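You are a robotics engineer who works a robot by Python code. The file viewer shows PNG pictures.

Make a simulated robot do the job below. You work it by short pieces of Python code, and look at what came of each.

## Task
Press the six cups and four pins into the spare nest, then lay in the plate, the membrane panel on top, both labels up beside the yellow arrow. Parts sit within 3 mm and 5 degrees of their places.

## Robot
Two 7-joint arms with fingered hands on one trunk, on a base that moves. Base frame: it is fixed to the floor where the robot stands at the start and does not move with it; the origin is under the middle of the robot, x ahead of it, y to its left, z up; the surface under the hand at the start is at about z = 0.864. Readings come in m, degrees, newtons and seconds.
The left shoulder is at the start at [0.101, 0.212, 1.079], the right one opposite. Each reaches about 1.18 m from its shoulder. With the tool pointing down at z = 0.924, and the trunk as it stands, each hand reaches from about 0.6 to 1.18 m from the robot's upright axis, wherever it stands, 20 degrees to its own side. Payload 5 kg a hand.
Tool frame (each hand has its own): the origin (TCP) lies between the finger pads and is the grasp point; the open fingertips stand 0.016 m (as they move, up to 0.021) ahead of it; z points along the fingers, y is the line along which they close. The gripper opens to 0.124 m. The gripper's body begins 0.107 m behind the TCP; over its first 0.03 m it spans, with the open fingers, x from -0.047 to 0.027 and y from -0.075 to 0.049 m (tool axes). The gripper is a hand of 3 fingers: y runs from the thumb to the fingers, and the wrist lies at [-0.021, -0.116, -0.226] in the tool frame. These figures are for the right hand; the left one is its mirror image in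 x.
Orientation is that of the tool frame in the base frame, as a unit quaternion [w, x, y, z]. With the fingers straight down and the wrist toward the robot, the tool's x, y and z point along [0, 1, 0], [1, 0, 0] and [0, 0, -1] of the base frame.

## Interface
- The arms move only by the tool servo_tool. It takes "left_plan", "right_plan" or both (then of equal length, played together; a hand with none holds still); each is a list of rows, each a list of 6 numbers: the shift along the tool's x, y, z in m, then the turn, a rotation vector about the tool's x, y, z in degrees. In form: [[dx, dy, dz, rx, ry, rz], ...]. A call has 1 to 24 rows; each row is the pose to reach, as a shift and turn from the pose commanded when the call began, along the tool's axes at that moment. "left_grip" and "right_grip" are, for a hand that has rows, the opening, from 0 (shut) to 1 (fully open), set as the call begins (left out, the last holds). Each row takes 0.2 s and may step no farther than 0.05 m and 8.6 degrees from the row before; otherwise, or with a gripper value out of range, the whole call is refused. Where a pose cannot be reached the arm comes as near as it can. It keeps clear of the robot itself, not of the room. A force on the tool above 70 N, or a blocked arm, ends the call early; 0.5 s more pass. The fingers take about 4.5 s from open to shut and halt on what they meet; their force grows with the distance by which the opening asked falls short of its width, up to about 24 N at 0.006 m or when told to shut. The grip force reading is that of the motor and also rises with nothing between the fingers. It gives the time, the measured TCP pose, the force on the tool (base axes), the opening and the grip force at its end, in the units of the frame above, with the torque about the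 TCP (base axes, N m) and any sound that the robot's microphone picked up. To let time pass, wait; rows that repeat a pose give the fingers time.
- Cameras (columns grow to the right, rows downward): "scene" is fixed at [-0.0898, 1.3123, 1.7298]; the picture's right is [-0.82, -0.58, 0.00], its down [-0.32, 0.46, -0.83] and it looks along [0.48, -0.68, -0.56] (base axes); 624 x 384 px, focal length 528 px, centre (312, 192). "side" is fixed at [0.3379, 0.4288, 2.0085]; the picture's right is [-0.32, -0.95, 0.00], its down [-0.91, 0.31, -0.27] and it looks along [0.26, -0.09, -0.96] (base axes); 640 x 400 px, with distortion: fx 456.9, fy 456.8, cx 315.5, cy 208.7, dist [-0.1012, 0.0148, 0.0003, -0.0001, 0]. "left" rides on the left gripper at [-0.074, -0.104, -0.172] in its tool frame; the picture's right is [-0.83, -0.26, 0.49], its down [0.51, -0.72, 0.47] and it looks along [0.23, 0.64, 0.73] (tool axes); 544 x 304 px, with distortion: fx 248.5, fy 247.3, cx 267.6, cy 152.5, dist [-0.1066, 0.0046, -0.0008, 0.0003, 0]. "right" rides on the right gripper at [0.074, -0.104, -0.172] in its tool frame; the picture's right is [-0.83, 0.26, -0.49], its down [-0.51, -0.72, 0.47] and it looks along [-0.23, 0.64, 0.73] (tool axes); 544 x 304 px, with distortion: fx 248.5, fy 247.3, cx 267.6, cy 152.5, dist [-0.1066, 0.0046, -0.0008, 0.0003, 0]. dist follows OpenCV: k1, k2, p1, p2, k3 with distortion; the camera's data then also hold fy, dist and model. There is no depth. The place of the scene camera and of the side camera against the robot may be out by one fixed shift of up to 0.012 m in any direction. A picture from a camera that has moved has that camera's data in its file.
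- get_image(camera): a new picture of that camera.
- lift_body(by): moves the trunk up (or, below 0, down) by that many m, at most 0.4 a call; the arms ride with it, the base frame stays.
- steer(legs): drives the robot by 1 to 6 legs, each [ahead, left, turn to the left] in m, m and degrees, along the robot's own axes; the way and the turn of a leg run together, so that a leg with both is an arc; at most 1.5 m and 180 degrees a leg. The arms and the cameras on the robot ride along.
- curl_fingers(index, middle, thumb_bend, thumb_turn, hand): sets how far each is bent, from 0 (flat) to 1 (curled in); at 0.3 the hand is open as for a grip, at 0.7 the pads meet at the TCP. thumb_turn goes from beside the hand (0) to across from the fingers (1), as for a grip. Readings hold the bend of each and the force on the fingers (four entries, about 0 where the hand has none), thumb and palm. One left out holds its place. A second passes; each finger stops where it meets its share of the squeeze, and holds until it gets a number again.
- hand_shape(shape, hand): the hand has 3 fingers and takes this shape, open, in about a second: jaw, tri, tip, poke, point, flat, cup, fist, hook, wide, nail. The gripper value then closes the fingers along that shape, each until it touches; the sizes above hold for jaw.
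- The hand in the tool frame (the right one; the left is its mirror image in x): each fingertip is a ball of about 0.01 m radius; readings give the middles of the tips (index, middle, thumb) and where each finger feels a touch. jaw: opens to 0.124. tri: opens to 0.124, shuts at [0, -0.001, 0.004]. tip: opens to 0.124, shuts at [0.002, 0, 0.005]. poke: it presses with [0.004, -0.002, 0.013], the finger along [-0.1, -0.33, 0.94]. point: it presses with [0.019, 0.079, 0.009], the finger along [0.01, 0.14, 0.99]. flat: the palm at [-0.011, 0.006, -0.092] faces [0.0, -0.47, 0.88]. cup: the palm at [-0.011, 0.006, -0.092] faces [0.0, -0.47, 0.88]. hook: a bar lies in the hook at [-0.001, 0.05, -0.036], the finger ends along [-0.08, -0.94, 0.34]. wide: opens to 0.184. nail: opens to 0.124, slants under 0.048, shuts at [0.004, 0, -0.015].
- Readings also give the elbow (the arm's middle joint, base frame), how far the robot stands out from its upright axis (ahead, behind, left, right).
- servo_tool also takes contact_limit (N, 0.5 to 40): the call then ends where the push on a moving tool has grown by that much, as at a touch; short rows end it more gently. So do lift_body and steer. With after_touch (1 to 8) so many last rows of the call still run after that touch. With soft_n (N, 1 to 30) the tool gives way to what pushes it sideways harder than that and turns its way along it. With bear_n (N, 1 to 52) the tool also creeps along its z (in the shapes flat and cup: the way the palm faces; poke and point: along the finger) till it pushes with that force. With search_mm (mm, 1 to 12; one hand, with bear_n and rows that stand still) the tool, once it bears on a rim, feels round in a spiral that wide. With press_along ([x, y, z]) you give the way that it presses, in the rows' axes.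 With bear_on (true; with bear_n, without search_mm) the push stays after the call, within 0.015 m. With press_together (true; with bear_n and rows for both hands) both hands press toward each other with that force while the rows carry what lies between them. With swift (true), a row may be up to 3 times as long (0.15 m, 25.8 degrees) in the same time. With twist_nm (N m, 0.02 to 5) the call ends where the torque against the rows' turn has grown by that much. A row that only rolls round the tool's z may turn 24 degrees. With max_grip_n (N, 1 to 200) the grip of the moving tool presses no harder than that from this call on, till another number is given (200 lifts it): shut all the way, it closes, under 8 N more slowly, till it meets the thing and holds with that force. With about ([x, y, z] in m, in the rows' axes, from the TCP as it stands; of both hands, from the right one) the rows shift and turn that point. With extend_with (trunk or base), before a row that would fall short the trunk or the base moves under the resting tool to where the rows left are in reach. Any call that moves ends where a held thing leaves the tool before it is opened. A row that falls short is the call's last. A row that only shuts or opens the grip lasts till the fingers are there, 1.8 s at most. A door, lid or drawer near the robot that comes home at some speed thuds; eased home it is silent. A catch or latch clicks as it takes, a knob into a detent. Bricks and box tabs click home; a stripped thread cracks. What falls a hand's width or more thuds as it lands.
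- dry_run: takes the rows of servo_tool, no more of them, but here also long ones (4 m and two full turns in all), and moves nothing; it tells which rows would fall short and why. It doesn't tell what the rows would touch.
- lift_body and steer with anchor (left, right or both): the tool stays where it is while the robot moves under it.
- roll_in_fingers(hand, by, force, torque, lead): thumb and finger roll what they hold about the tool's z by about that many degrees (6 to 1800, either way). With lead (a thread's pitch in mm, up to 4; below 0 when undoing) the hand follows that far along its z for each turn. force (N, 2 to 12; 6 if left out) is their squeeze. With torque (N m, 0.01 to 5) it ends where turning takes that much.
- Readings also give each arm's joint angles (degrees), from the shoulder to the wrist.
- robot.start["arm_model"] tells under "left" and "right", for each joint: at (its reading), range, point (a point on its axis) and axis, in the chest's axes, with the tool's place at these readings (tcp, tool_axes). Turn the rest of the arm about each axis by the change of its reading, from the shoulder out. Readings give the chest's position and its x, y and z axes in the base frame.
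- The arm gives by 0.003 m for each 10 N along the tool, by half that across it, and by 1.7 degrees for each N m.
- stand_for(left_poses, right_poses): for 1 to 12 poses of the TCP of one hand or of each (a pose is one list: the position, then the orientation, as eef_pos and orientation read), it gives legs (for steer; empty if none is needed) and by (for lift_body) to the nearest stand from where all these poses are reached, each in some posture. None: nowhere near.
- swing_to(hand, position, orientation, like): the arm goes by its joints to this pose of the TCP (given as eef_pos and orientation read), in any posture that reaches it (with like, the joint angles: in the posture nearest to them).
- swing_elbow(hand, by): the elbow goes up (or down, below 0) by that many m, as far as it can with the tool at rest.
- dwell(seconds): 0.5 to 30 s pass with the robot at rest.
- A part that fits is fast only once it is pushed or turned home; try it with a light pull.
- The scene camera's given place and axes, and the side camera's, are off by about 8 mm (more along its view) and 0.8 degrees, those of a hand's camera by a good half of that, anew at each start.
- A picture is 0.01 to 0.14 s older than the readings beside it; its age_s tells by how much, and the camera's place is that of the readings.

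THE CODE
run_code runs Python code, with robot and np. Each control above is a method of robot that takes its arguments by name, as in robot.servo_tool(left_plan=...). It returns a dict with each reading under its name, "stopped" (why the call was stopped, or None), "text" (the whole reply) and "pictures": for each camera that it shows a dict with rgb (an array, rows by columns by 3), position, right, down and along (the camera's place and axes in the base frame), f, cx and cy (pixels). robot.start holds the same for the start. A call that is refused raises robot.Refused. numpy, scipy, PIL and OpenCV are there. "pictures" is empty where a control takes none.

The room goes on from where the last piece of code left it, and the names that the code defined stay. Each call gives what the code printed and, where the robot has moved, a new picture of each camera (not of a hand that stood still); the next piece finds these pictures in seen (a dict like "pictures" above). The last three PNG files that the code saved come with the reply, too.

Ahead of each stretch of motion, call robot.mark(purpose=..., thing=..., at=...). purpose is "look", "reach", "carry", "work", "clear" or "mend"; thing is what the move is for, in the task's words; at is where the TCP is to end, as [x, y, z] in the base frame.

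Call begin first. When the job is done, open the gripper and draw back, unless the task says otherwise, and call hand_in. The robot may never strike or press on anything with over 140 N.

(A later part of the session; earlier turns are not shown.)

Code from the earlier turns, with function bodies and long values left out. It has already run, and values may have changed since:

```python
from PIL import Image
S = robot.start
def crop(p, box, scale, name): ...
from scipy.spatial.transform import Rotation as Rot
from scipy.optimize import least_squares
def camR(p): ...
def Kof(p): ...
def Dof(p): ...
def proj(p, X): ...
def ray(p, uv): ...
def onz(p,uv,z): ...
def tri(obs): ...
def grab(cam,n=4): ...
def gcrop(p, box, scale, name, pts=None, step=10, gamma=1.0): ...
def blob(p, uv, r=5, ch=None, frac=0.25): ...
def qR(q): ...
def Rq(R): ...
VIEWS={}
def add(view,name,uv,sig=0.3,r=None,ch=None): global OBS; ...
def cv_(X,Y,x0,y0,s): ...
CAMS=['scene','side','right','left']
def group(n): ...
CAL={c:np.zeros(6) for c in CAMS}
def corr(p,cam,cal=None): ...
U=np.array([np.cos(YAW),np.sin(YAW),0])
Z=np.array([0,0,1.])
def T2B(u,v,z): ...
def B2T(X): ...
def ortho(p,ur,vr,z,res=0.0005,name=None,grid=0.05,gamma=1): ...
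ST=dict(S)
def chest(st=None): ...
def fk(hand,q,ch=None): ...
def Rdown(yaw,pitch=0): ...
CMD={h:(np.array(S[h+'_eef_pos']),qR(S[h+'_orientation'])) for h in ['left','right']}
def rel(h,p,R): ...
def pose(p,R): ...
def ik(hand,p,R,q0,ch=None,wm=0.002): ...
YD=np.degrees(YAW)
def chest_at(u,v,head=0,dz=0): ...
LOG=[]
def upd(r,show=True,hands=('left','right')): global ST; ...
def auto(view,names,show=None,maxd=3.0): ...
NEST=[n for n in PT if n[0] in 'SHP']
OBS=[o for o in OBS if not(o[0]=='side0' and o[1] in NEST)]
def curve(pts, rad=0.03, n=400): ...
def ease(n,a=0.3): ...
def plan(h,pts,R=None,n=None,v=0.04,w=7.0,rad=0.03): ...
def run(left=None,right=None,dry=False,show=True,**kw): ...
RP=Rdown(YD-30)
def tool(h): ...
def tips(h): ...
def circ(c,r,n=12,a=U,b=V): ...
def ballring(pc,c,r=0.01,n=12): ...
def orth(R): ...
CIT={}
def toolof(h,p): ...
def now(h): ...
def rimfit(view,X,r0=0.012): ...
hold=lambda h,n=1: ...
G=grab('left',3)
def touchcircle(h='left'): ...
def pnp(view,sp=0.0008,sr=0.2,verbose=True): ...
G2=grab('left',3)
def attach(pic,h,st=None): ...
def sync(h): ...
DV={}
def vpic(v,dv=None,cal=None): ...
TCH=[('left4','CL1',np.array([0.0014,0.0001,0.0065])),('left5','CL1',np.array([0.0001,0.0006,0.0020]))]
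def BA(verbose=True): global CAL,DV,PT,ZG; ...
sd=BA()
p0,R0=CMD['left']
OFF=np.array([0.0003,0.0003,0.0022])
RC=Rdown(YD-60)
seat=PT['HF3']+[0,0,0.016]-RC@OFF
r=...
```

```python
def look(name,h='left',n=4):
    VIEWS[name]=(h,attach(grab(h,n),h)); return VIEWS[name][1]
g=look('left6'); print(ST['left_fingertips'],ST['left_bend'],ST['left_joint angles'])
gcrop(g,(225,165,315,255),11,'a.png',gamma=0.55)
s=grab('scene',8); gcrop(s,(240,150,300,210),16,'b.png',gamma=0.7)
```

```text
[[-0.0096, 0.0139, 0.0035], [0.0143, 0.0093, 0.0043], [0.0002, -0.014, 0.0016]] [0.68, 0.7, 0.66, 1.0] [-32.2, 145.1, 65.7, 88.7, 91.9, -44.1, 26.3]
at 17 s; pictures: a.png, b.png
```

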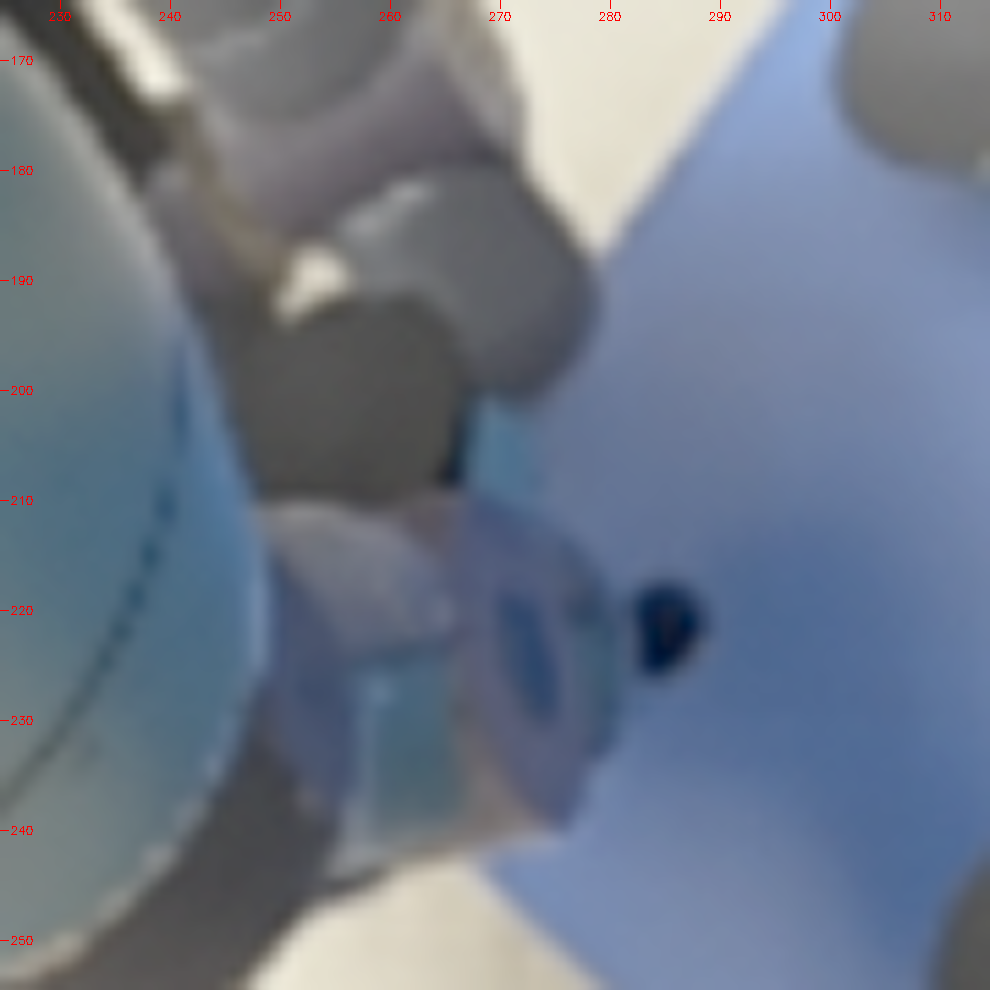

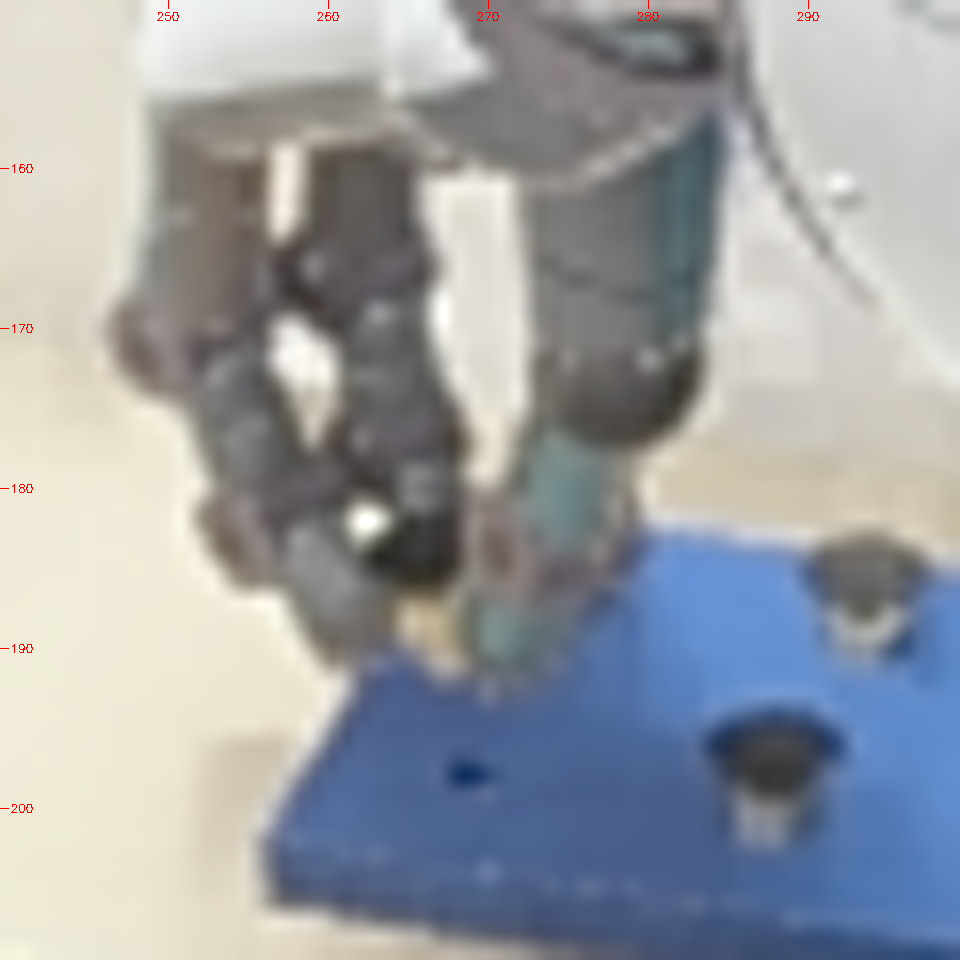

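```python
def cuppts(c,ax,n=14):
    ax=np.array(ax,float); ax/=np.linalg.norm(ax); a=np.cross(ax,U); a/=np.linalg.norm(a); b=np.cross(ax,a)
    return circ(c,0.0125,n,a,b)+circ(c+ax*0.016,0.008,8,a,b)+[c+ax*0.024]
p,R=tool('left'); pc=vpic('left6'); ps=corr(s,'scene')
arc=np.array([cv_(*v,225,165,11) for v in [(285,322),(305,311),(328,301),(360,295),(395,295),(425,305),(450,330),(466,365),(466,405),(455,440),(440,475)]])
def fitarc(pc,arc,p,R,x0,fix=None):
    def f(x):
        ax=R@Rot.from_rotvec([x[3],x[4],0]).apply([0,0,1]); c=p+R@x[:3]; d=ray(pc,arc)
        t=((c-pc['position'])@ax)/(d@ax); e=np.linalg.norm(pc['position']+d*t[:,None]-c,axis=1)-0.0125
        return np.r_[e/0.0003,(x-x0)/fix]
    s=least_squares(f,x0,x_scale=[.001]*3+[.05]*2); return s.x,s.cost
for z in [-0.004,-0.007,-0.010]:
  for st in [0.001,0.6]:
    x,c=fitarc(pc,arc,p,R,np.array([0.002,0.003,z,0,0]),np.array([.01,.01,.0001,st,st])); print(z,x[:3],np.degrees(x[3:]),c)
pts=cuppts(p+R@[0.002,0.003,-0.010],-Z)
gcrop(g,(225,165,315,255),11,'a.png',proj(pc,pts+list(p+np.array(ST['left_touch'])@R.T)),gamma=0.55)
gcrop(s,(245,165,320,215),16,'b.png',proj(ps,pts+cuppts(PT['CL3'],-Z)+list(tips('left'))),gamma=0.8)
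gcrop(VIEWS['left3'][1],(0,25,85,120),11,'c.png')
```

```text
-0.004 [ 0.0058  0.0045 -0.004 ] [ 0.0151 -0.0044] 26.162668399522186
-0.004 [ 0.0056  0.0056 -0.004 ] [10.4935  4.4073] 0.4182517474044388
-0.007 [ 0.0047  0.0025 -0.007 ] [ 0.0157 -0.0047] 29.923061688937466
-0.007 [ 0.0044  0.0037 -0.007 ] [11.1575  4.1096] 0.33026435759681905
-0.01 [ 0.0035  0.0005 -0.01  ] [ 0.0161 -0.0049] 33.80627967263307
-0.01 [ 0.0032  0.0017 -0.01  ] [11.8127  3.8166] 0.30331919422562736
at 17 s; pictures: a.png, b.png, c.png
```

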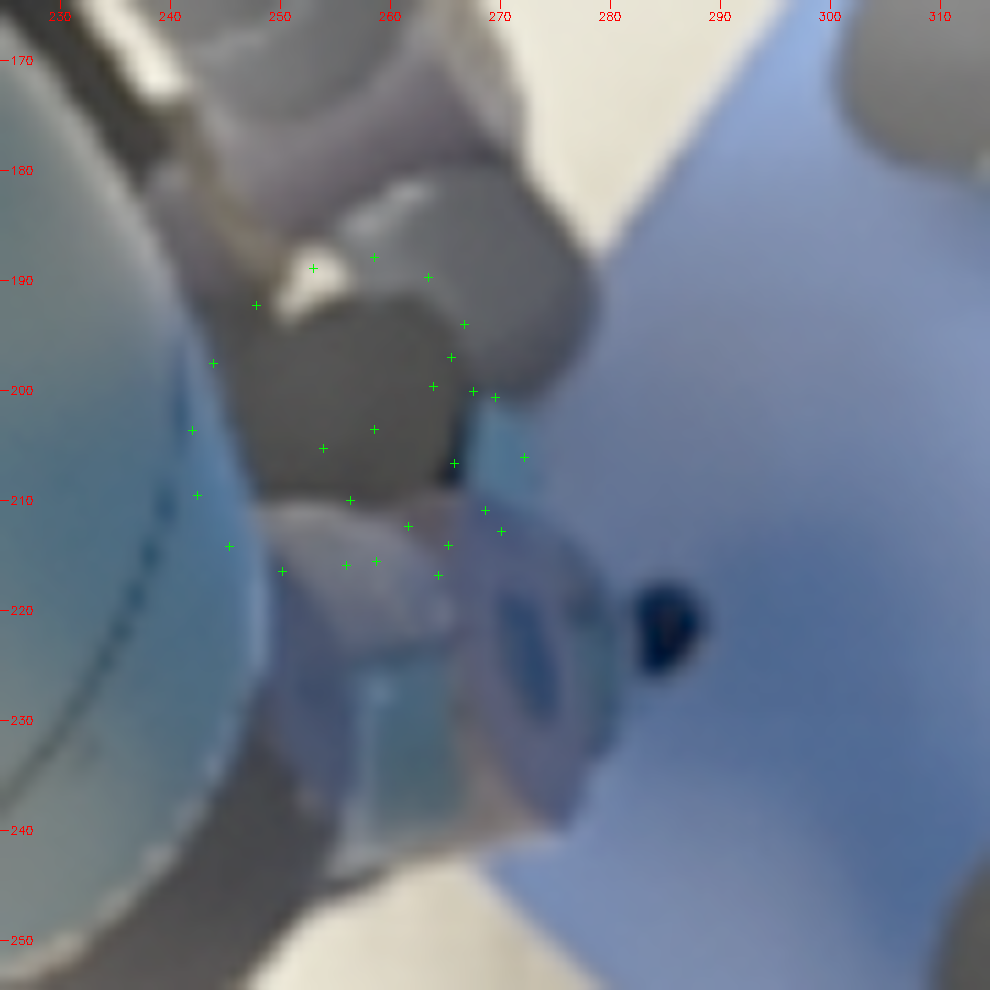

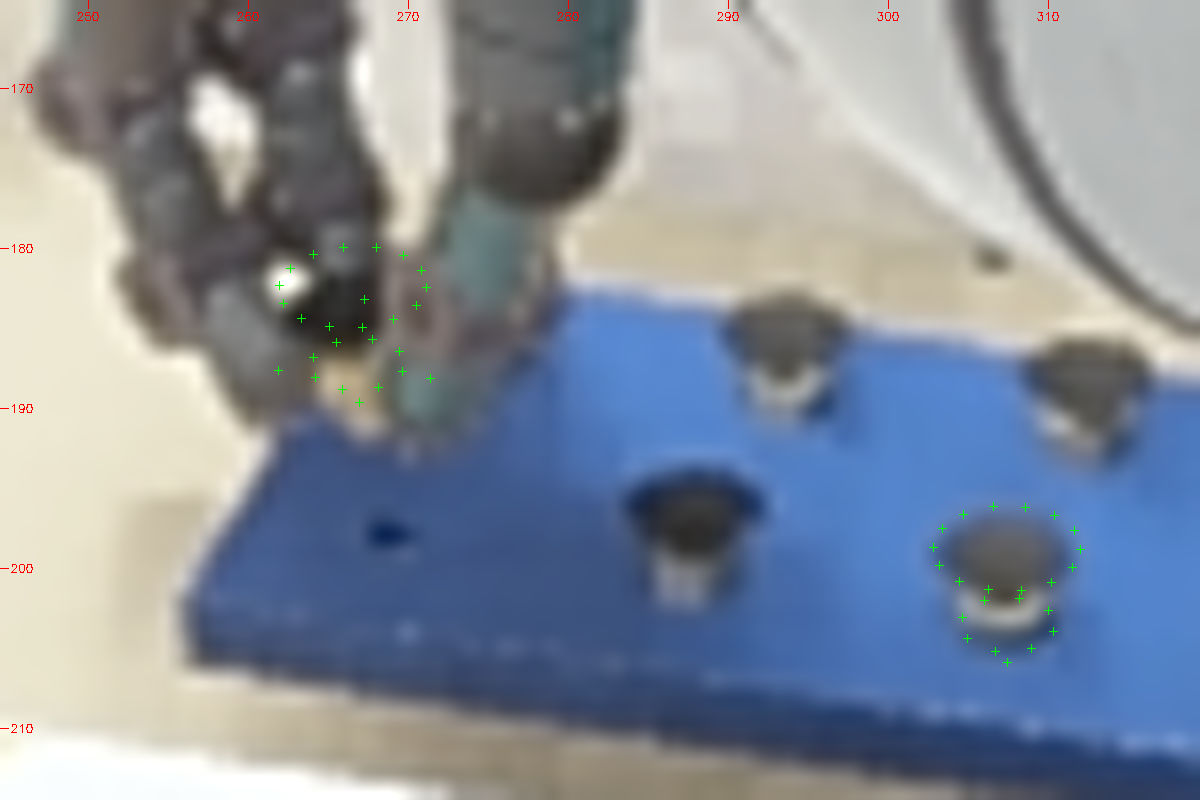

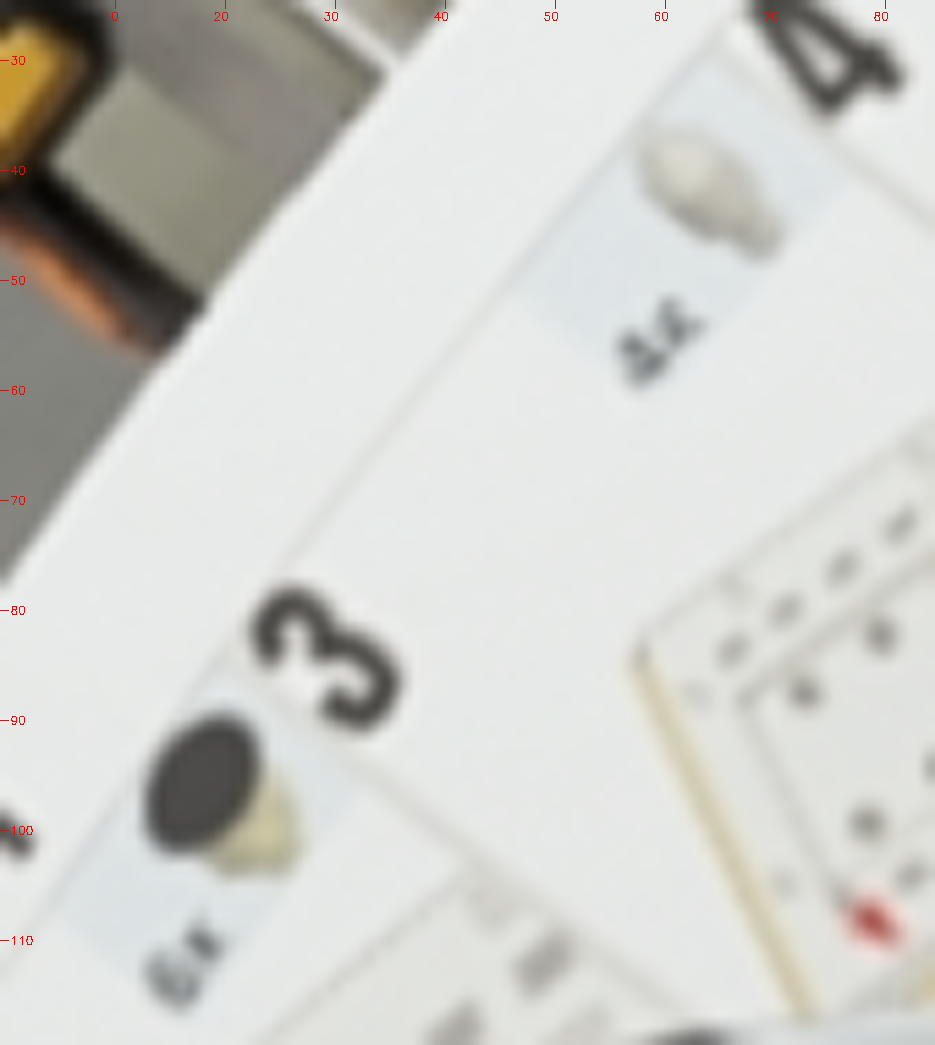

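```python
def upright(Rbase,tilt):  # tool orientation that stands a part with this in-hand tilt (deg about tool x, y) upright
    return Rbase@Rot.from_rotvec(np.radians([tilt[0],tilt[1],0])).as_matrix().T
sync('left'); p0,R0=CMD['left']
OFF=np.array([0.005,0.0045,-0.0055]); Ri=upright(RC,(10,3))
seat=PT['HF3']+[0,0,0.016]-Ri@OFF
robot.mark(purpose='carry',thing='cup',at=[float(x) for x in seat])
pl=plan('left',[np.r_[p0[:2],0.975],np.r_[seat[:2],0.975],seat+[0,0,0.02]],Ri,rad=0.05)
r=run(pl)
print(ST['left_finger forces'],ST['left_fingertips'],touchcircle(),ST['left_joint angles'])
g=look('left7'); print(auto('left7',NEST,maxd=4)); q=pnp('left7')
gcrop(g,(225,165,315,255),11,'a.png',proj(corr(q,'left'),circ(PT['HF3'],0.006,8)),gamma=0.7)
s=grab('scene',8); uv=proj(corr(s,'scene'),PT['HF3'])[0]; gcrop(s,(uv[0]-25,uv[1]-35,int(uv[0]+25),int(uv[1]+12)),18,'b.png',gamma=0.8)
```

```text
t 20.0 stopped None
  left T [0.0664 0.071  0.9294] err mm [0.3 1.6 0.4] rot [-0.22  0.19  0.12] F [0.3, 0.5, -0.2] w 0.0083 g 12.7
   left_touch : [[-0.0027, 0.0095, 0.0017], [0.0088, 0.0057, 0.0033], [0.0009, -0.0068, 0.0011]]
   left joints allow a turn about the tool's z of : [30.0, -170.0]
[6.7, 5.6, 0.0, 0.0, 10.7, 0.0] [[-0.0086, 0.0133, 0.0041], [0.016, 0.009, 0.0049], [-0.0009, -0.0135, 0.0036]] (array([0.0011, 0.0018, 0.002 ]), np.float64(0.008602202326624696)) [-48.8, 129.8, 87.8, 51.2, 134.3, -72.4, -63.8]
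9
left7 9 pts; shift mm [-0.72  0.5  -0.35] turn [ 0.06  0.09 -0.1 ] cost 1.6
at 20 s; pictures: scene, left, side, a.png, b.png
```

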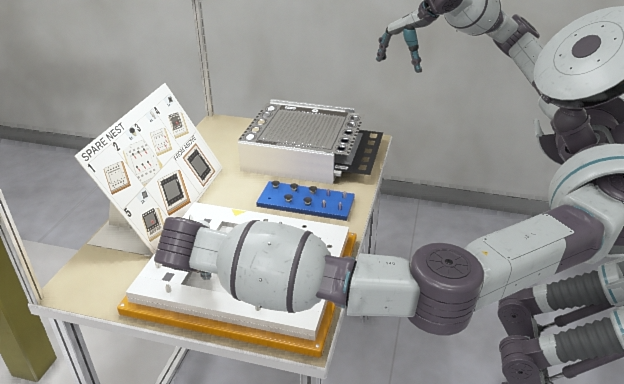

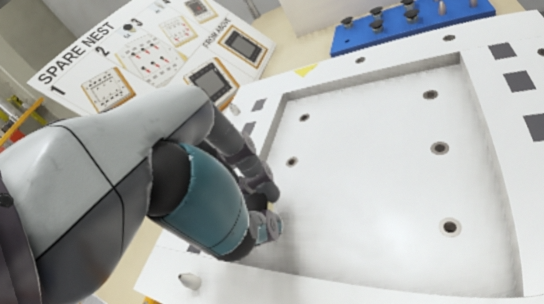

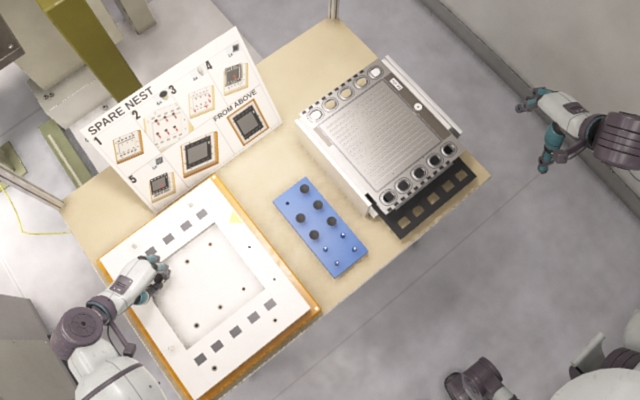

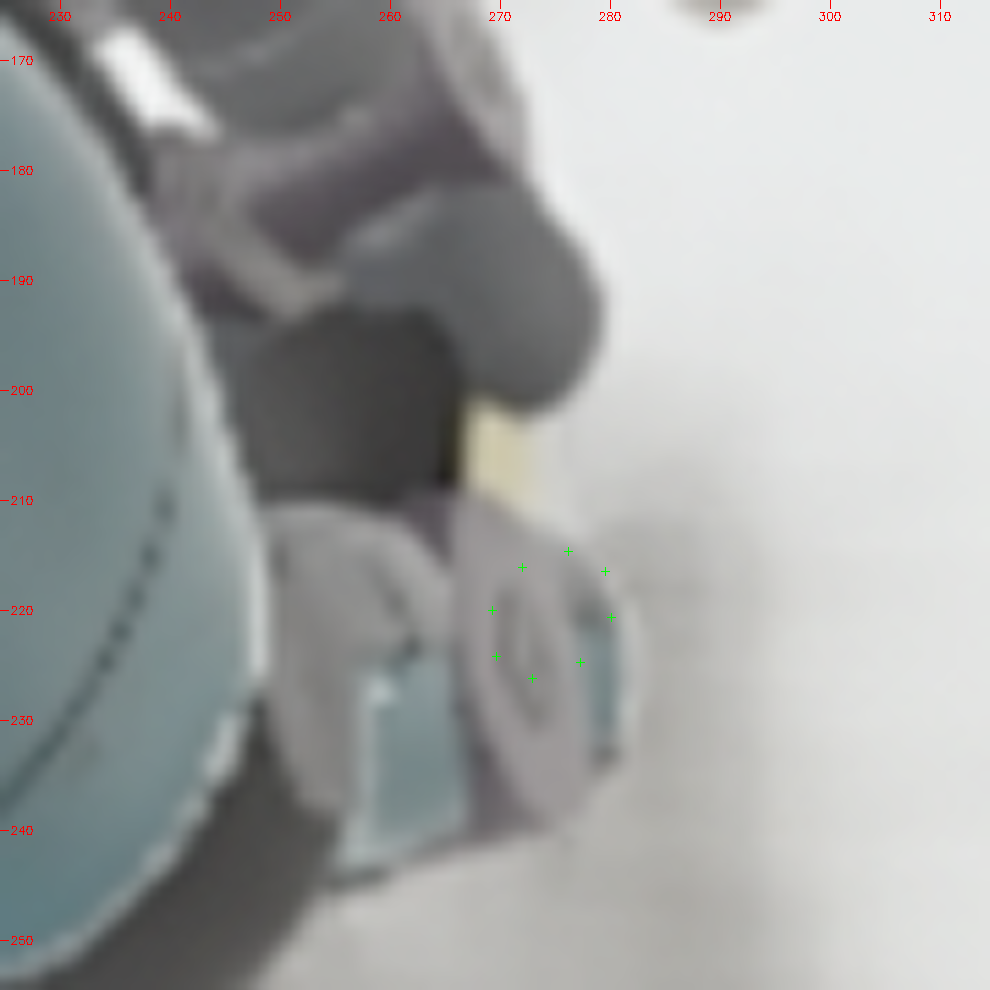

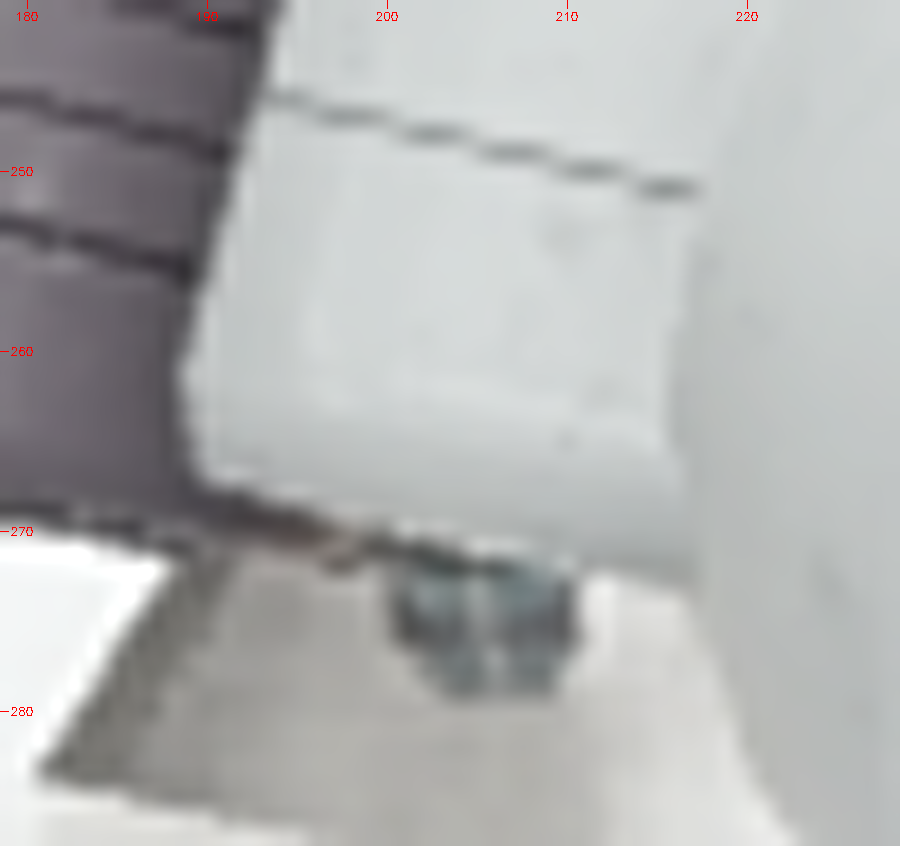

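```python
def stretch(p,lo,hi): return np.clip((p['rgbf']-lo)/(hi-lo)*255,0,255).astype(np.uint8)
g=look('left7',n=12)
a=gcrop(stretch(g,40,120),(235,182,285,222),14,None,step=5)
y=g['rgbf']; yy=np.clip((y[...,0]-y[...,2]+10)*5,0,255).astype(np.uint8)
b=gcrop(np.dstack([yy]*3),(235,182,285,222),14,None,step=5)
Image.fromarray(np.hstack([a,b])).save('a.png')
sv=grab('side',10); uv=proj(corr(sv,'side'),PT['HF3'])[0]; gcrop(sv,(uv[0]-25,uv[1]-22,int(uv[0]+20),int(uv[1]+18)),20,'b.png',uv,step=5)
g3=VIEWS['left3'][1]; g2=VIEWS['left2'][1]
a=gcrop(stretch(g3,10,140),(293,153,333,193),14,None,proj(vpic('left3'),cuppts(PT['CR1'],-Z)),step=5)
b=gcrop(g2,(313,100,353,140),14,None,proj(vpic('left2'),cuppts(PT['CL2'],-Z)),step=5)
c=gcrop(g,(360,0,400,40),14,None,proj(vpic('left7'),cuppts(PT['CL2'],-Z)),step=5)
Image.fromarray(np.hstack([a,b,c])).save('c.png')
```

```text
at 20 s; pictures: a.png, b.png, c.png
```

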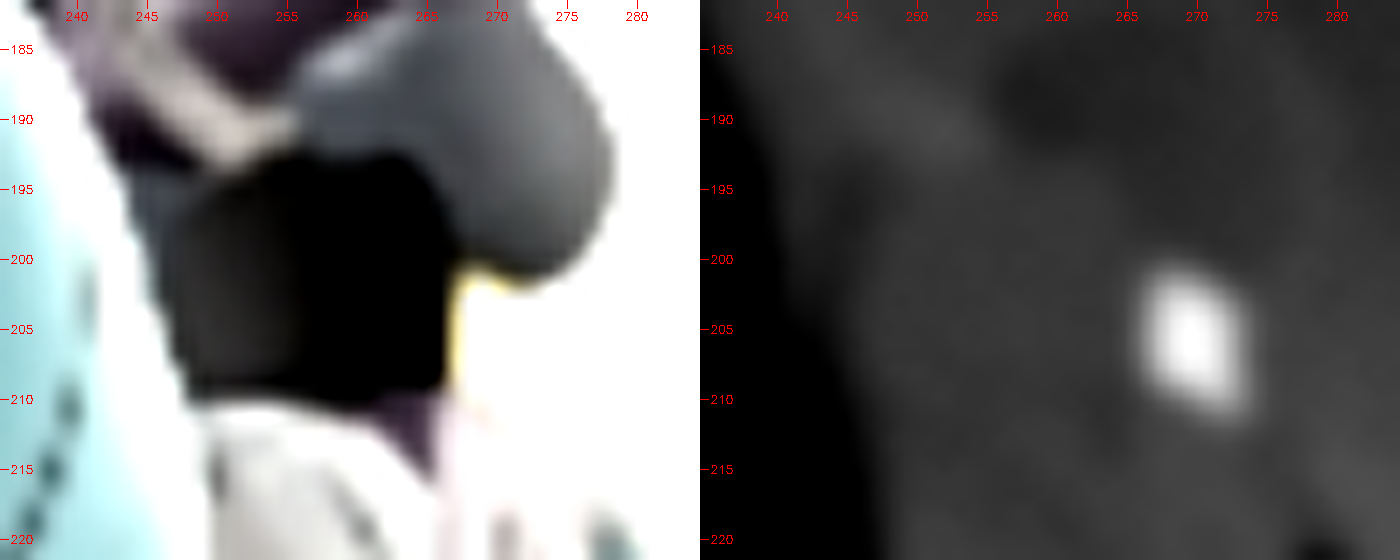

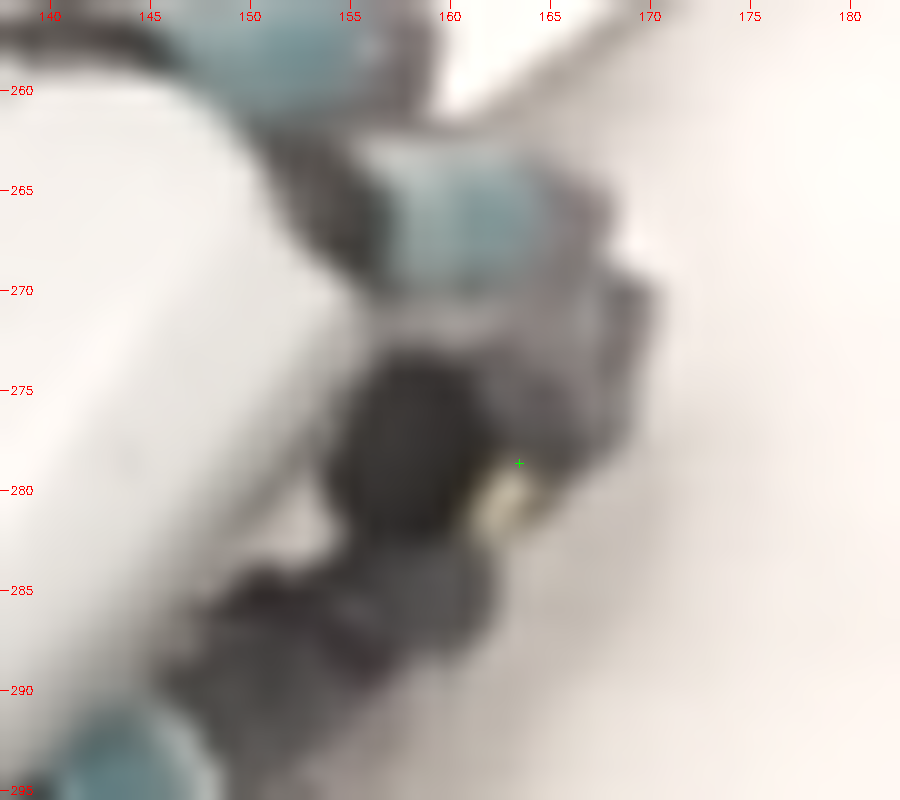

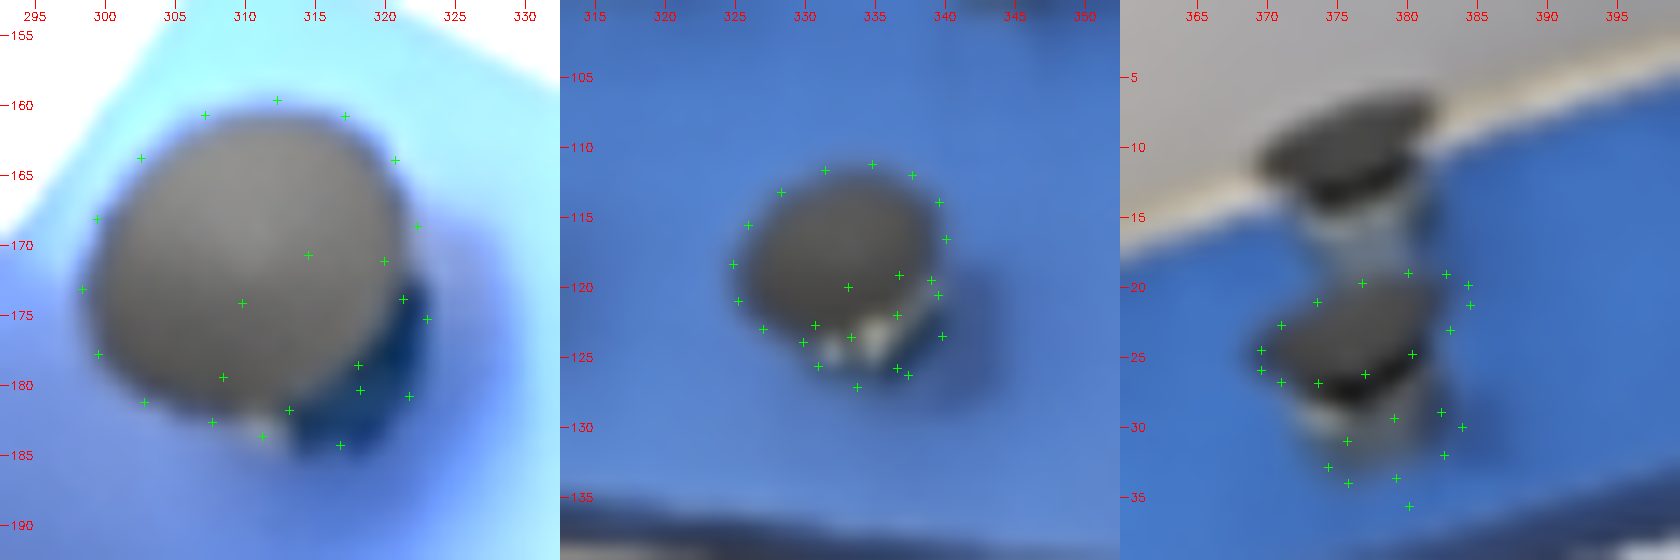

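```python
a=gcrop(stretch(g,10,65),(235,182,285,222),14,None,step=5)
b=gcrop(stretch(VIEWS['left6'][1],5,50),(235,182,285,222),14,None,step=5)
Image.fromarray(np.hstack([a,b])).save('a.png')
def axof(x): return Rot.from_rotvec([x[3],x[4],0]).apply([0,0,1])
def edge_res(pc,uv,c,ax,h,r):
    d=ray(pc,uv); cc=c+ax*h; t=((cc-pc['position'])@ax)/(d@ax)
    return np.linalg.norm(pc['position']+d*t[:,None]-cc,axis=1)-r
p,R=tool('left'); pc=vpic('left7'); psd=corr(sv,'side')
E=lambda L:np.array([cv_(*v,235,182,14) for v in L])
rim=E([(175,235),(200,197),(240,172),(300,153),(350,150),(400,155),(425,175),(443,210)]); hexb=E([(532,300),(543,350),(550,400)])
tt=np.mean([LOG[-1]['left_touch'],LOG[-2]['left_touch']],0)
def f(x):
    ax=R@axof(x); c=p+R@x[:3]; w=tt-x[:3]; w=w-np.outer(w@axof(x),axof(x))
    return np.r_[edge_res(pc,rim,c,ax,0,0.012)/0.0005,edge_res(pc,hexb,c,ax,0.016,0.0082)/0.001,(np.linalg.norm(w,axis=1)-0.0085)/0.001,(proj(psd,c)[0]-[157.8,277.6])/0.5]
s_=least_squares(f,[0.004,0.003,-0.008,0.1,-0.2],x_scale=[.001]*3+[.05]*2); x=s_.x
print(x[:3],np.degrees(x[3:]),s_.fun,np.sqrt(np.diag(np.linalg.inv(s_.jac.T@s_.jac))))
pts=cuppts(p+R@x[:3],R@axof(x))
a=gcrop(g,(235,182,285,222),14,None,proj(pc,pts),step=5,gamma=0.6); b=gcrop(sv,(148,268,173,288),28,None,proj(psd,pts),step=5)
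Image.fromarray(np.hstack([a,b])).save('b.png')
```

```text
[ 0.0033  0.0015 -0.0062] [-6.1571 -3.2892] [ 0.1067  0.692  -0.2644 -1.0177 -0.74    0.7675  0.6419 -0.4055  0.1809 -0.4352  0.0459  0.9    -0.7497  0.2804  0.346   1.1083] [0.0005 0.0007 0.0009 0.1006 0.0442]
at 20 s; pictures: a.png, b.png
```

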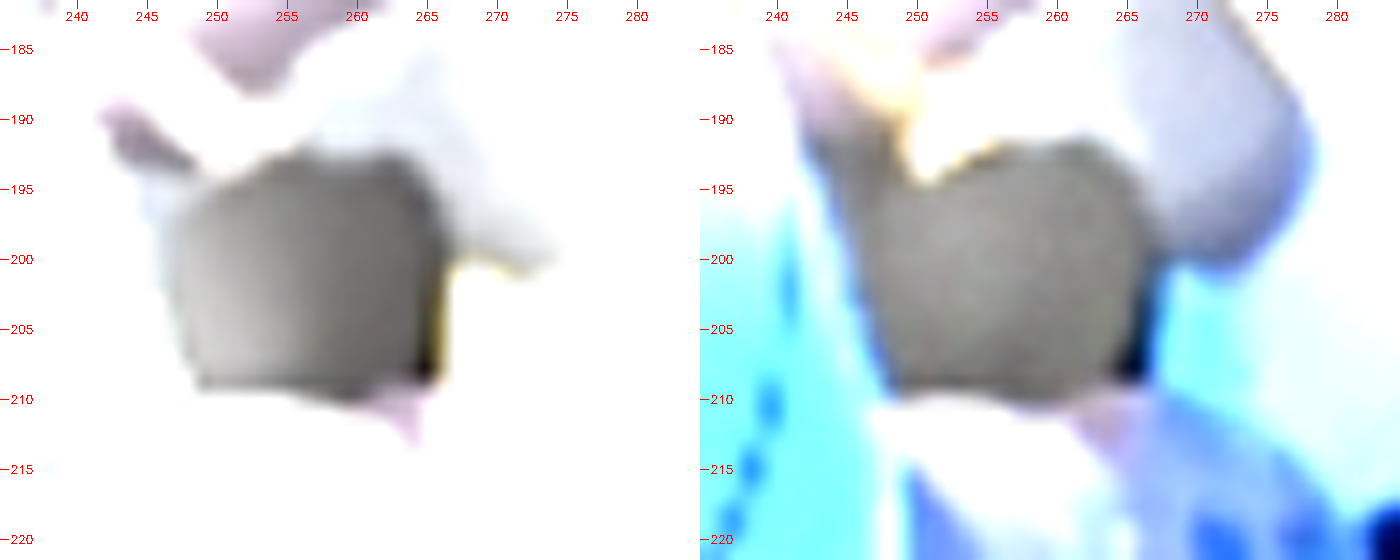

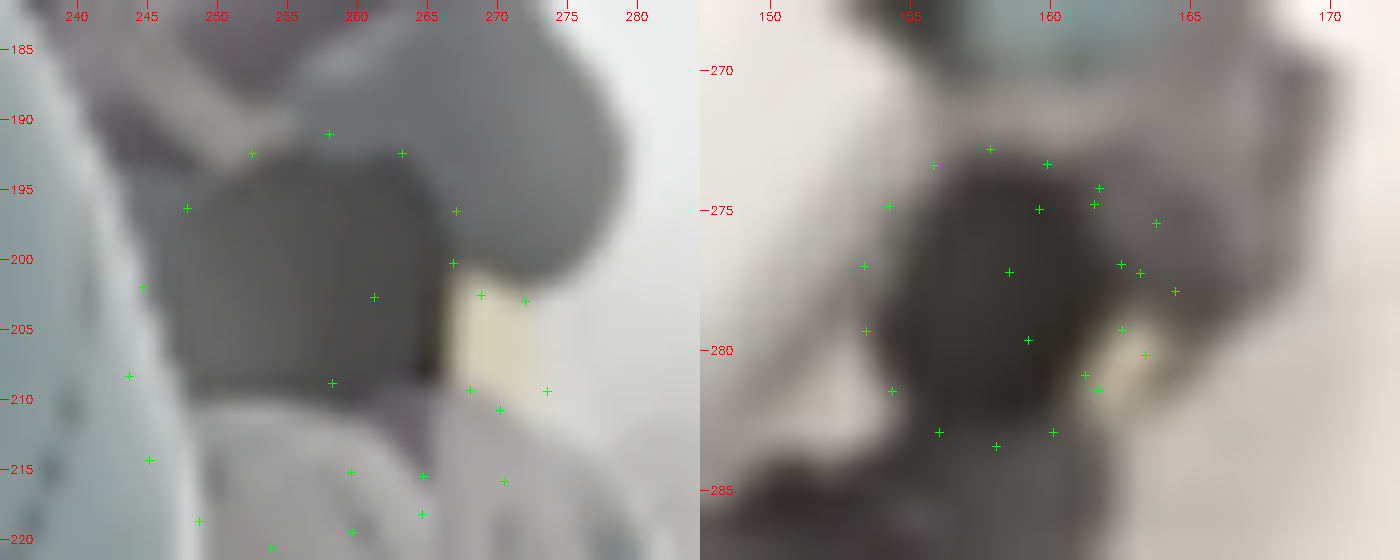

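```python
rim=E([(172,228),(200,195),(240,170),(300,148),(350,146),(400,152),(425,175),(438,210),(434,260),(417,330),(400,378)])
for wt in [1,0.01]:
    def f(x):
        ax=R@axof(x); c=p+R@x[:3]; w=tt-x[:3]; w=w-np.outer(w@axof(x),axof(x))
        return np.r_[edge_res(pc,rim,c,ax,0,0.012)/0.0004,edge_res(pc,hexb,c,ax,0.016,0.0082)/0.001*wt,(np.linalg.norm(w,axis=1)-0.0085)/0.001*wt,(proj(psd,c)[0]-[157.7,277.8])/0.5]
    s_=least_squares(f,[0.004,0.003,-0.008,0.1,-0.2],x_scale=[.001]*3+[.05]*2); x=s_.x
    print(x[:3],np.degrees(x[3:]),s_.fun,np.sqrt(np.diag(np.linalg.inv(s_.jac.T@s_.jac))))
    pts=cuppts(p+R@x[:3],R@axof(x))
    a=gcrop(g,(235,182,285,222),14,None,proj(pc,pts),step=5,gamma=0.6); b=gcrop(sv,(148,268,173,288),28,None,proj(psd,pts),step=5)
    Image.fromarray(np.hstack([a,b])).save('b.png' if wt==1 else 'c.png')
```

```text
[ 0.0039  0.003  -0.0076] [ 8.9293 -4.1954] [ 0.9928  1.0333 -0.5495 -1.7949 -1.9065  0.4612  1.0937  0.9482 -0.5505 -1.0384 -0.0005  1.5162  0.4989  0.8103  1.8684 -0.3346 -0.3476  0.0269 -0.6354] [0.0003 0.0004 0.0007 0.0244 0.0272]
[ 0.0036  0.0024 -0.009 ] [12.6728  1.0814] [-0.279   0.7396  0.0473 -0.5759 -0.9121  0.7852  0.8456  0.3393 -1.0872 -0.8264  0.9509  0.0339  0.0195  0.0178  0.0328  0.0037 -0.015  -0.4617 -0.0995] [0.0006 0.0009 0.0014 0.03   0.0393]
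at 20 s; pictures: b.png, c.png
```

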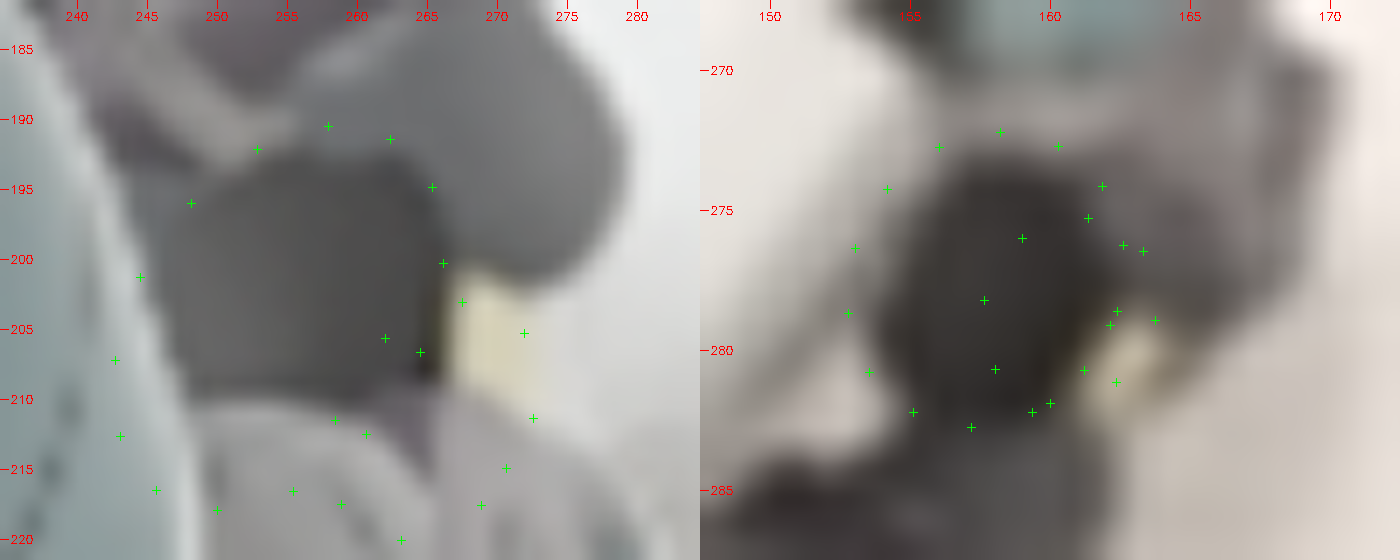

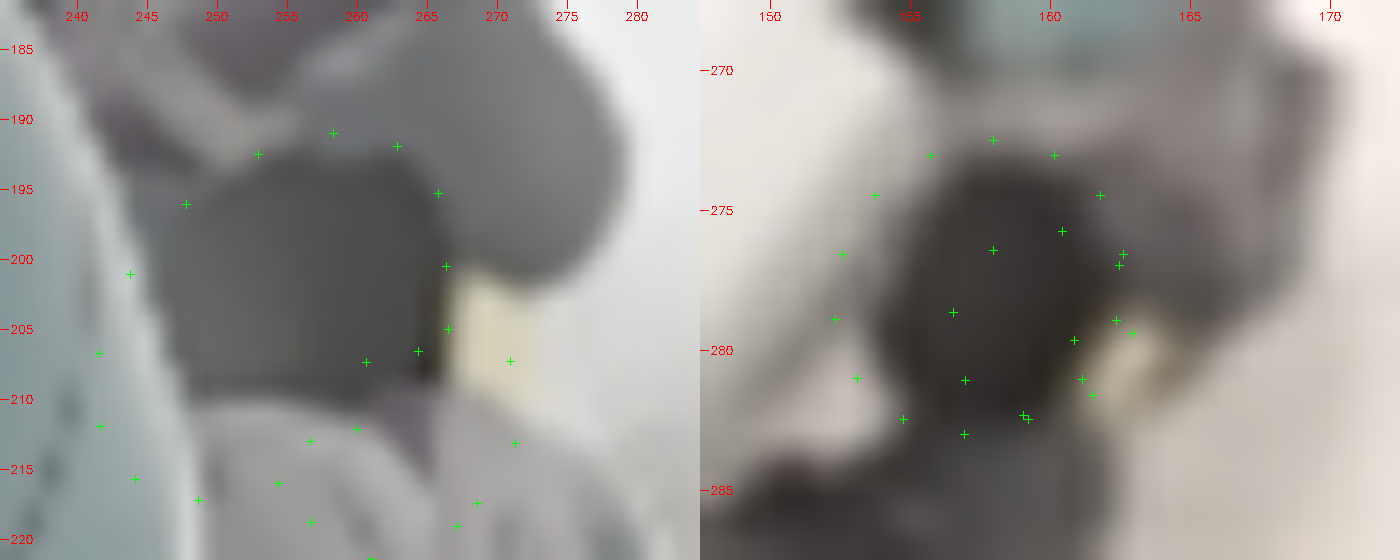

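```python
sd=BA(False); print(ZG,DV['left7'])
def best(view): # tool pose from reading and picture together
    return vpic(view)['tcp']
pb,Rb=best('left7'); CMD['left']=(pb,CMD['left'][1])
Ri=upright(RC,(4,-4)); TIP=np.array([0.0018,0.0008,0.017])
pin=PT['HF3']-Ri@TIP
robot.mark(purpose='work',thing='cup',at=[float(x) for x in pin-[0,0,0.005]])
r=run(plan('left',[pin+[0,0,0.005]],Ri,n=4))
r=run([(pin+[0,0,z],Ri) for z in np.arange(0.004,-0.0081,-0.001)],contact_limit=2.5)
print(ST['left_finger forces'],ST['left_fingertips'],touchcircle()); print(tips('left')[:,2]-0.0083, B2T(pin))
g=look('left8'); print(auto('left8',NEST,maxd=4)); q=pnp('left8')
gcrop(g,(225,165,315,255),11,'a.png',proj(corr(q,'left'),circ(PT['HF3'],0.006,8)),gamma=0.7)
```

```text
{'bolt': np.float64(0.8861075235602178), 'cup': np.float64(0.8920531426198204), 'pintip': np.float64(0.8974218176770543), 'pocket': np.float64(0.8991147876468413), 'top': np.float64(0.9148801854652994), 'tray': np.float64(0.8757055535909042)} [-0.0001  0.0001 -0.0003  0.0004  0.0004 -0.0004]
t 21.2 stopped None
  left T [0.0664 0.064  0.9205] err mm [-0.6 -4.7 -0.4] rot [-0.13 -0.01 -0.31] F [-0.4, -0.7, -0.3] w 0.0083 g 12.9
   left_touch : [[-0.0026, 0.0089, 0.002], [0.0097, 0.0058, 0.0029], [0.0014, -0.0071, 0.0003]]
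   left joints allow a turn about the tool's z of : [40.0, -180.0]
t 23.1 stopped stopped in row 7 (left hand): the force on the tool changed by as much as was asked; the commanded pose now lies on the row's line, as far along as the tool got
  left T [0.0678 0.0653 0.9174] err mm [ 0.2 -3.   9.5] rot [-0.18  0.09 -0.31] F [-0.4, 0.5, 1.2] w 0.0062 g 15.9
   left_touch : [[-0.0038, 0.009, 0.001], [0.0093, 0.0068, 0.0026], [0.001, -0.007, 0.0021]]
   left joints allow a turn about the tool's z of : [40.0, -180.0]
   stopped in row 7 (left hand) : the force on the tool changed by as much as was asked; the commanded pose now lies on the row's line, as far along as the tool got
[6.5, 7.1, 0.0, 0.1, 13.8, 0.0] [[-0.0087, 0.0127, 0.0041], [0.016, 0.009, 0.0049], [0.0005, -0.014, 0.0031]] (array([0.0017, 0.0019, 0.0019]), np.float64(0.008976356331908686))
[0.9053 0.9059 0.9051] [0.0685 0.0682 0.9159]
7
left8 7 pts; shift mm [0.1  1.22 0.14] turn [-0.03 -0.1   0.03] cost 1.6
at 23 s; pictures: scene, left, side, a.png
```

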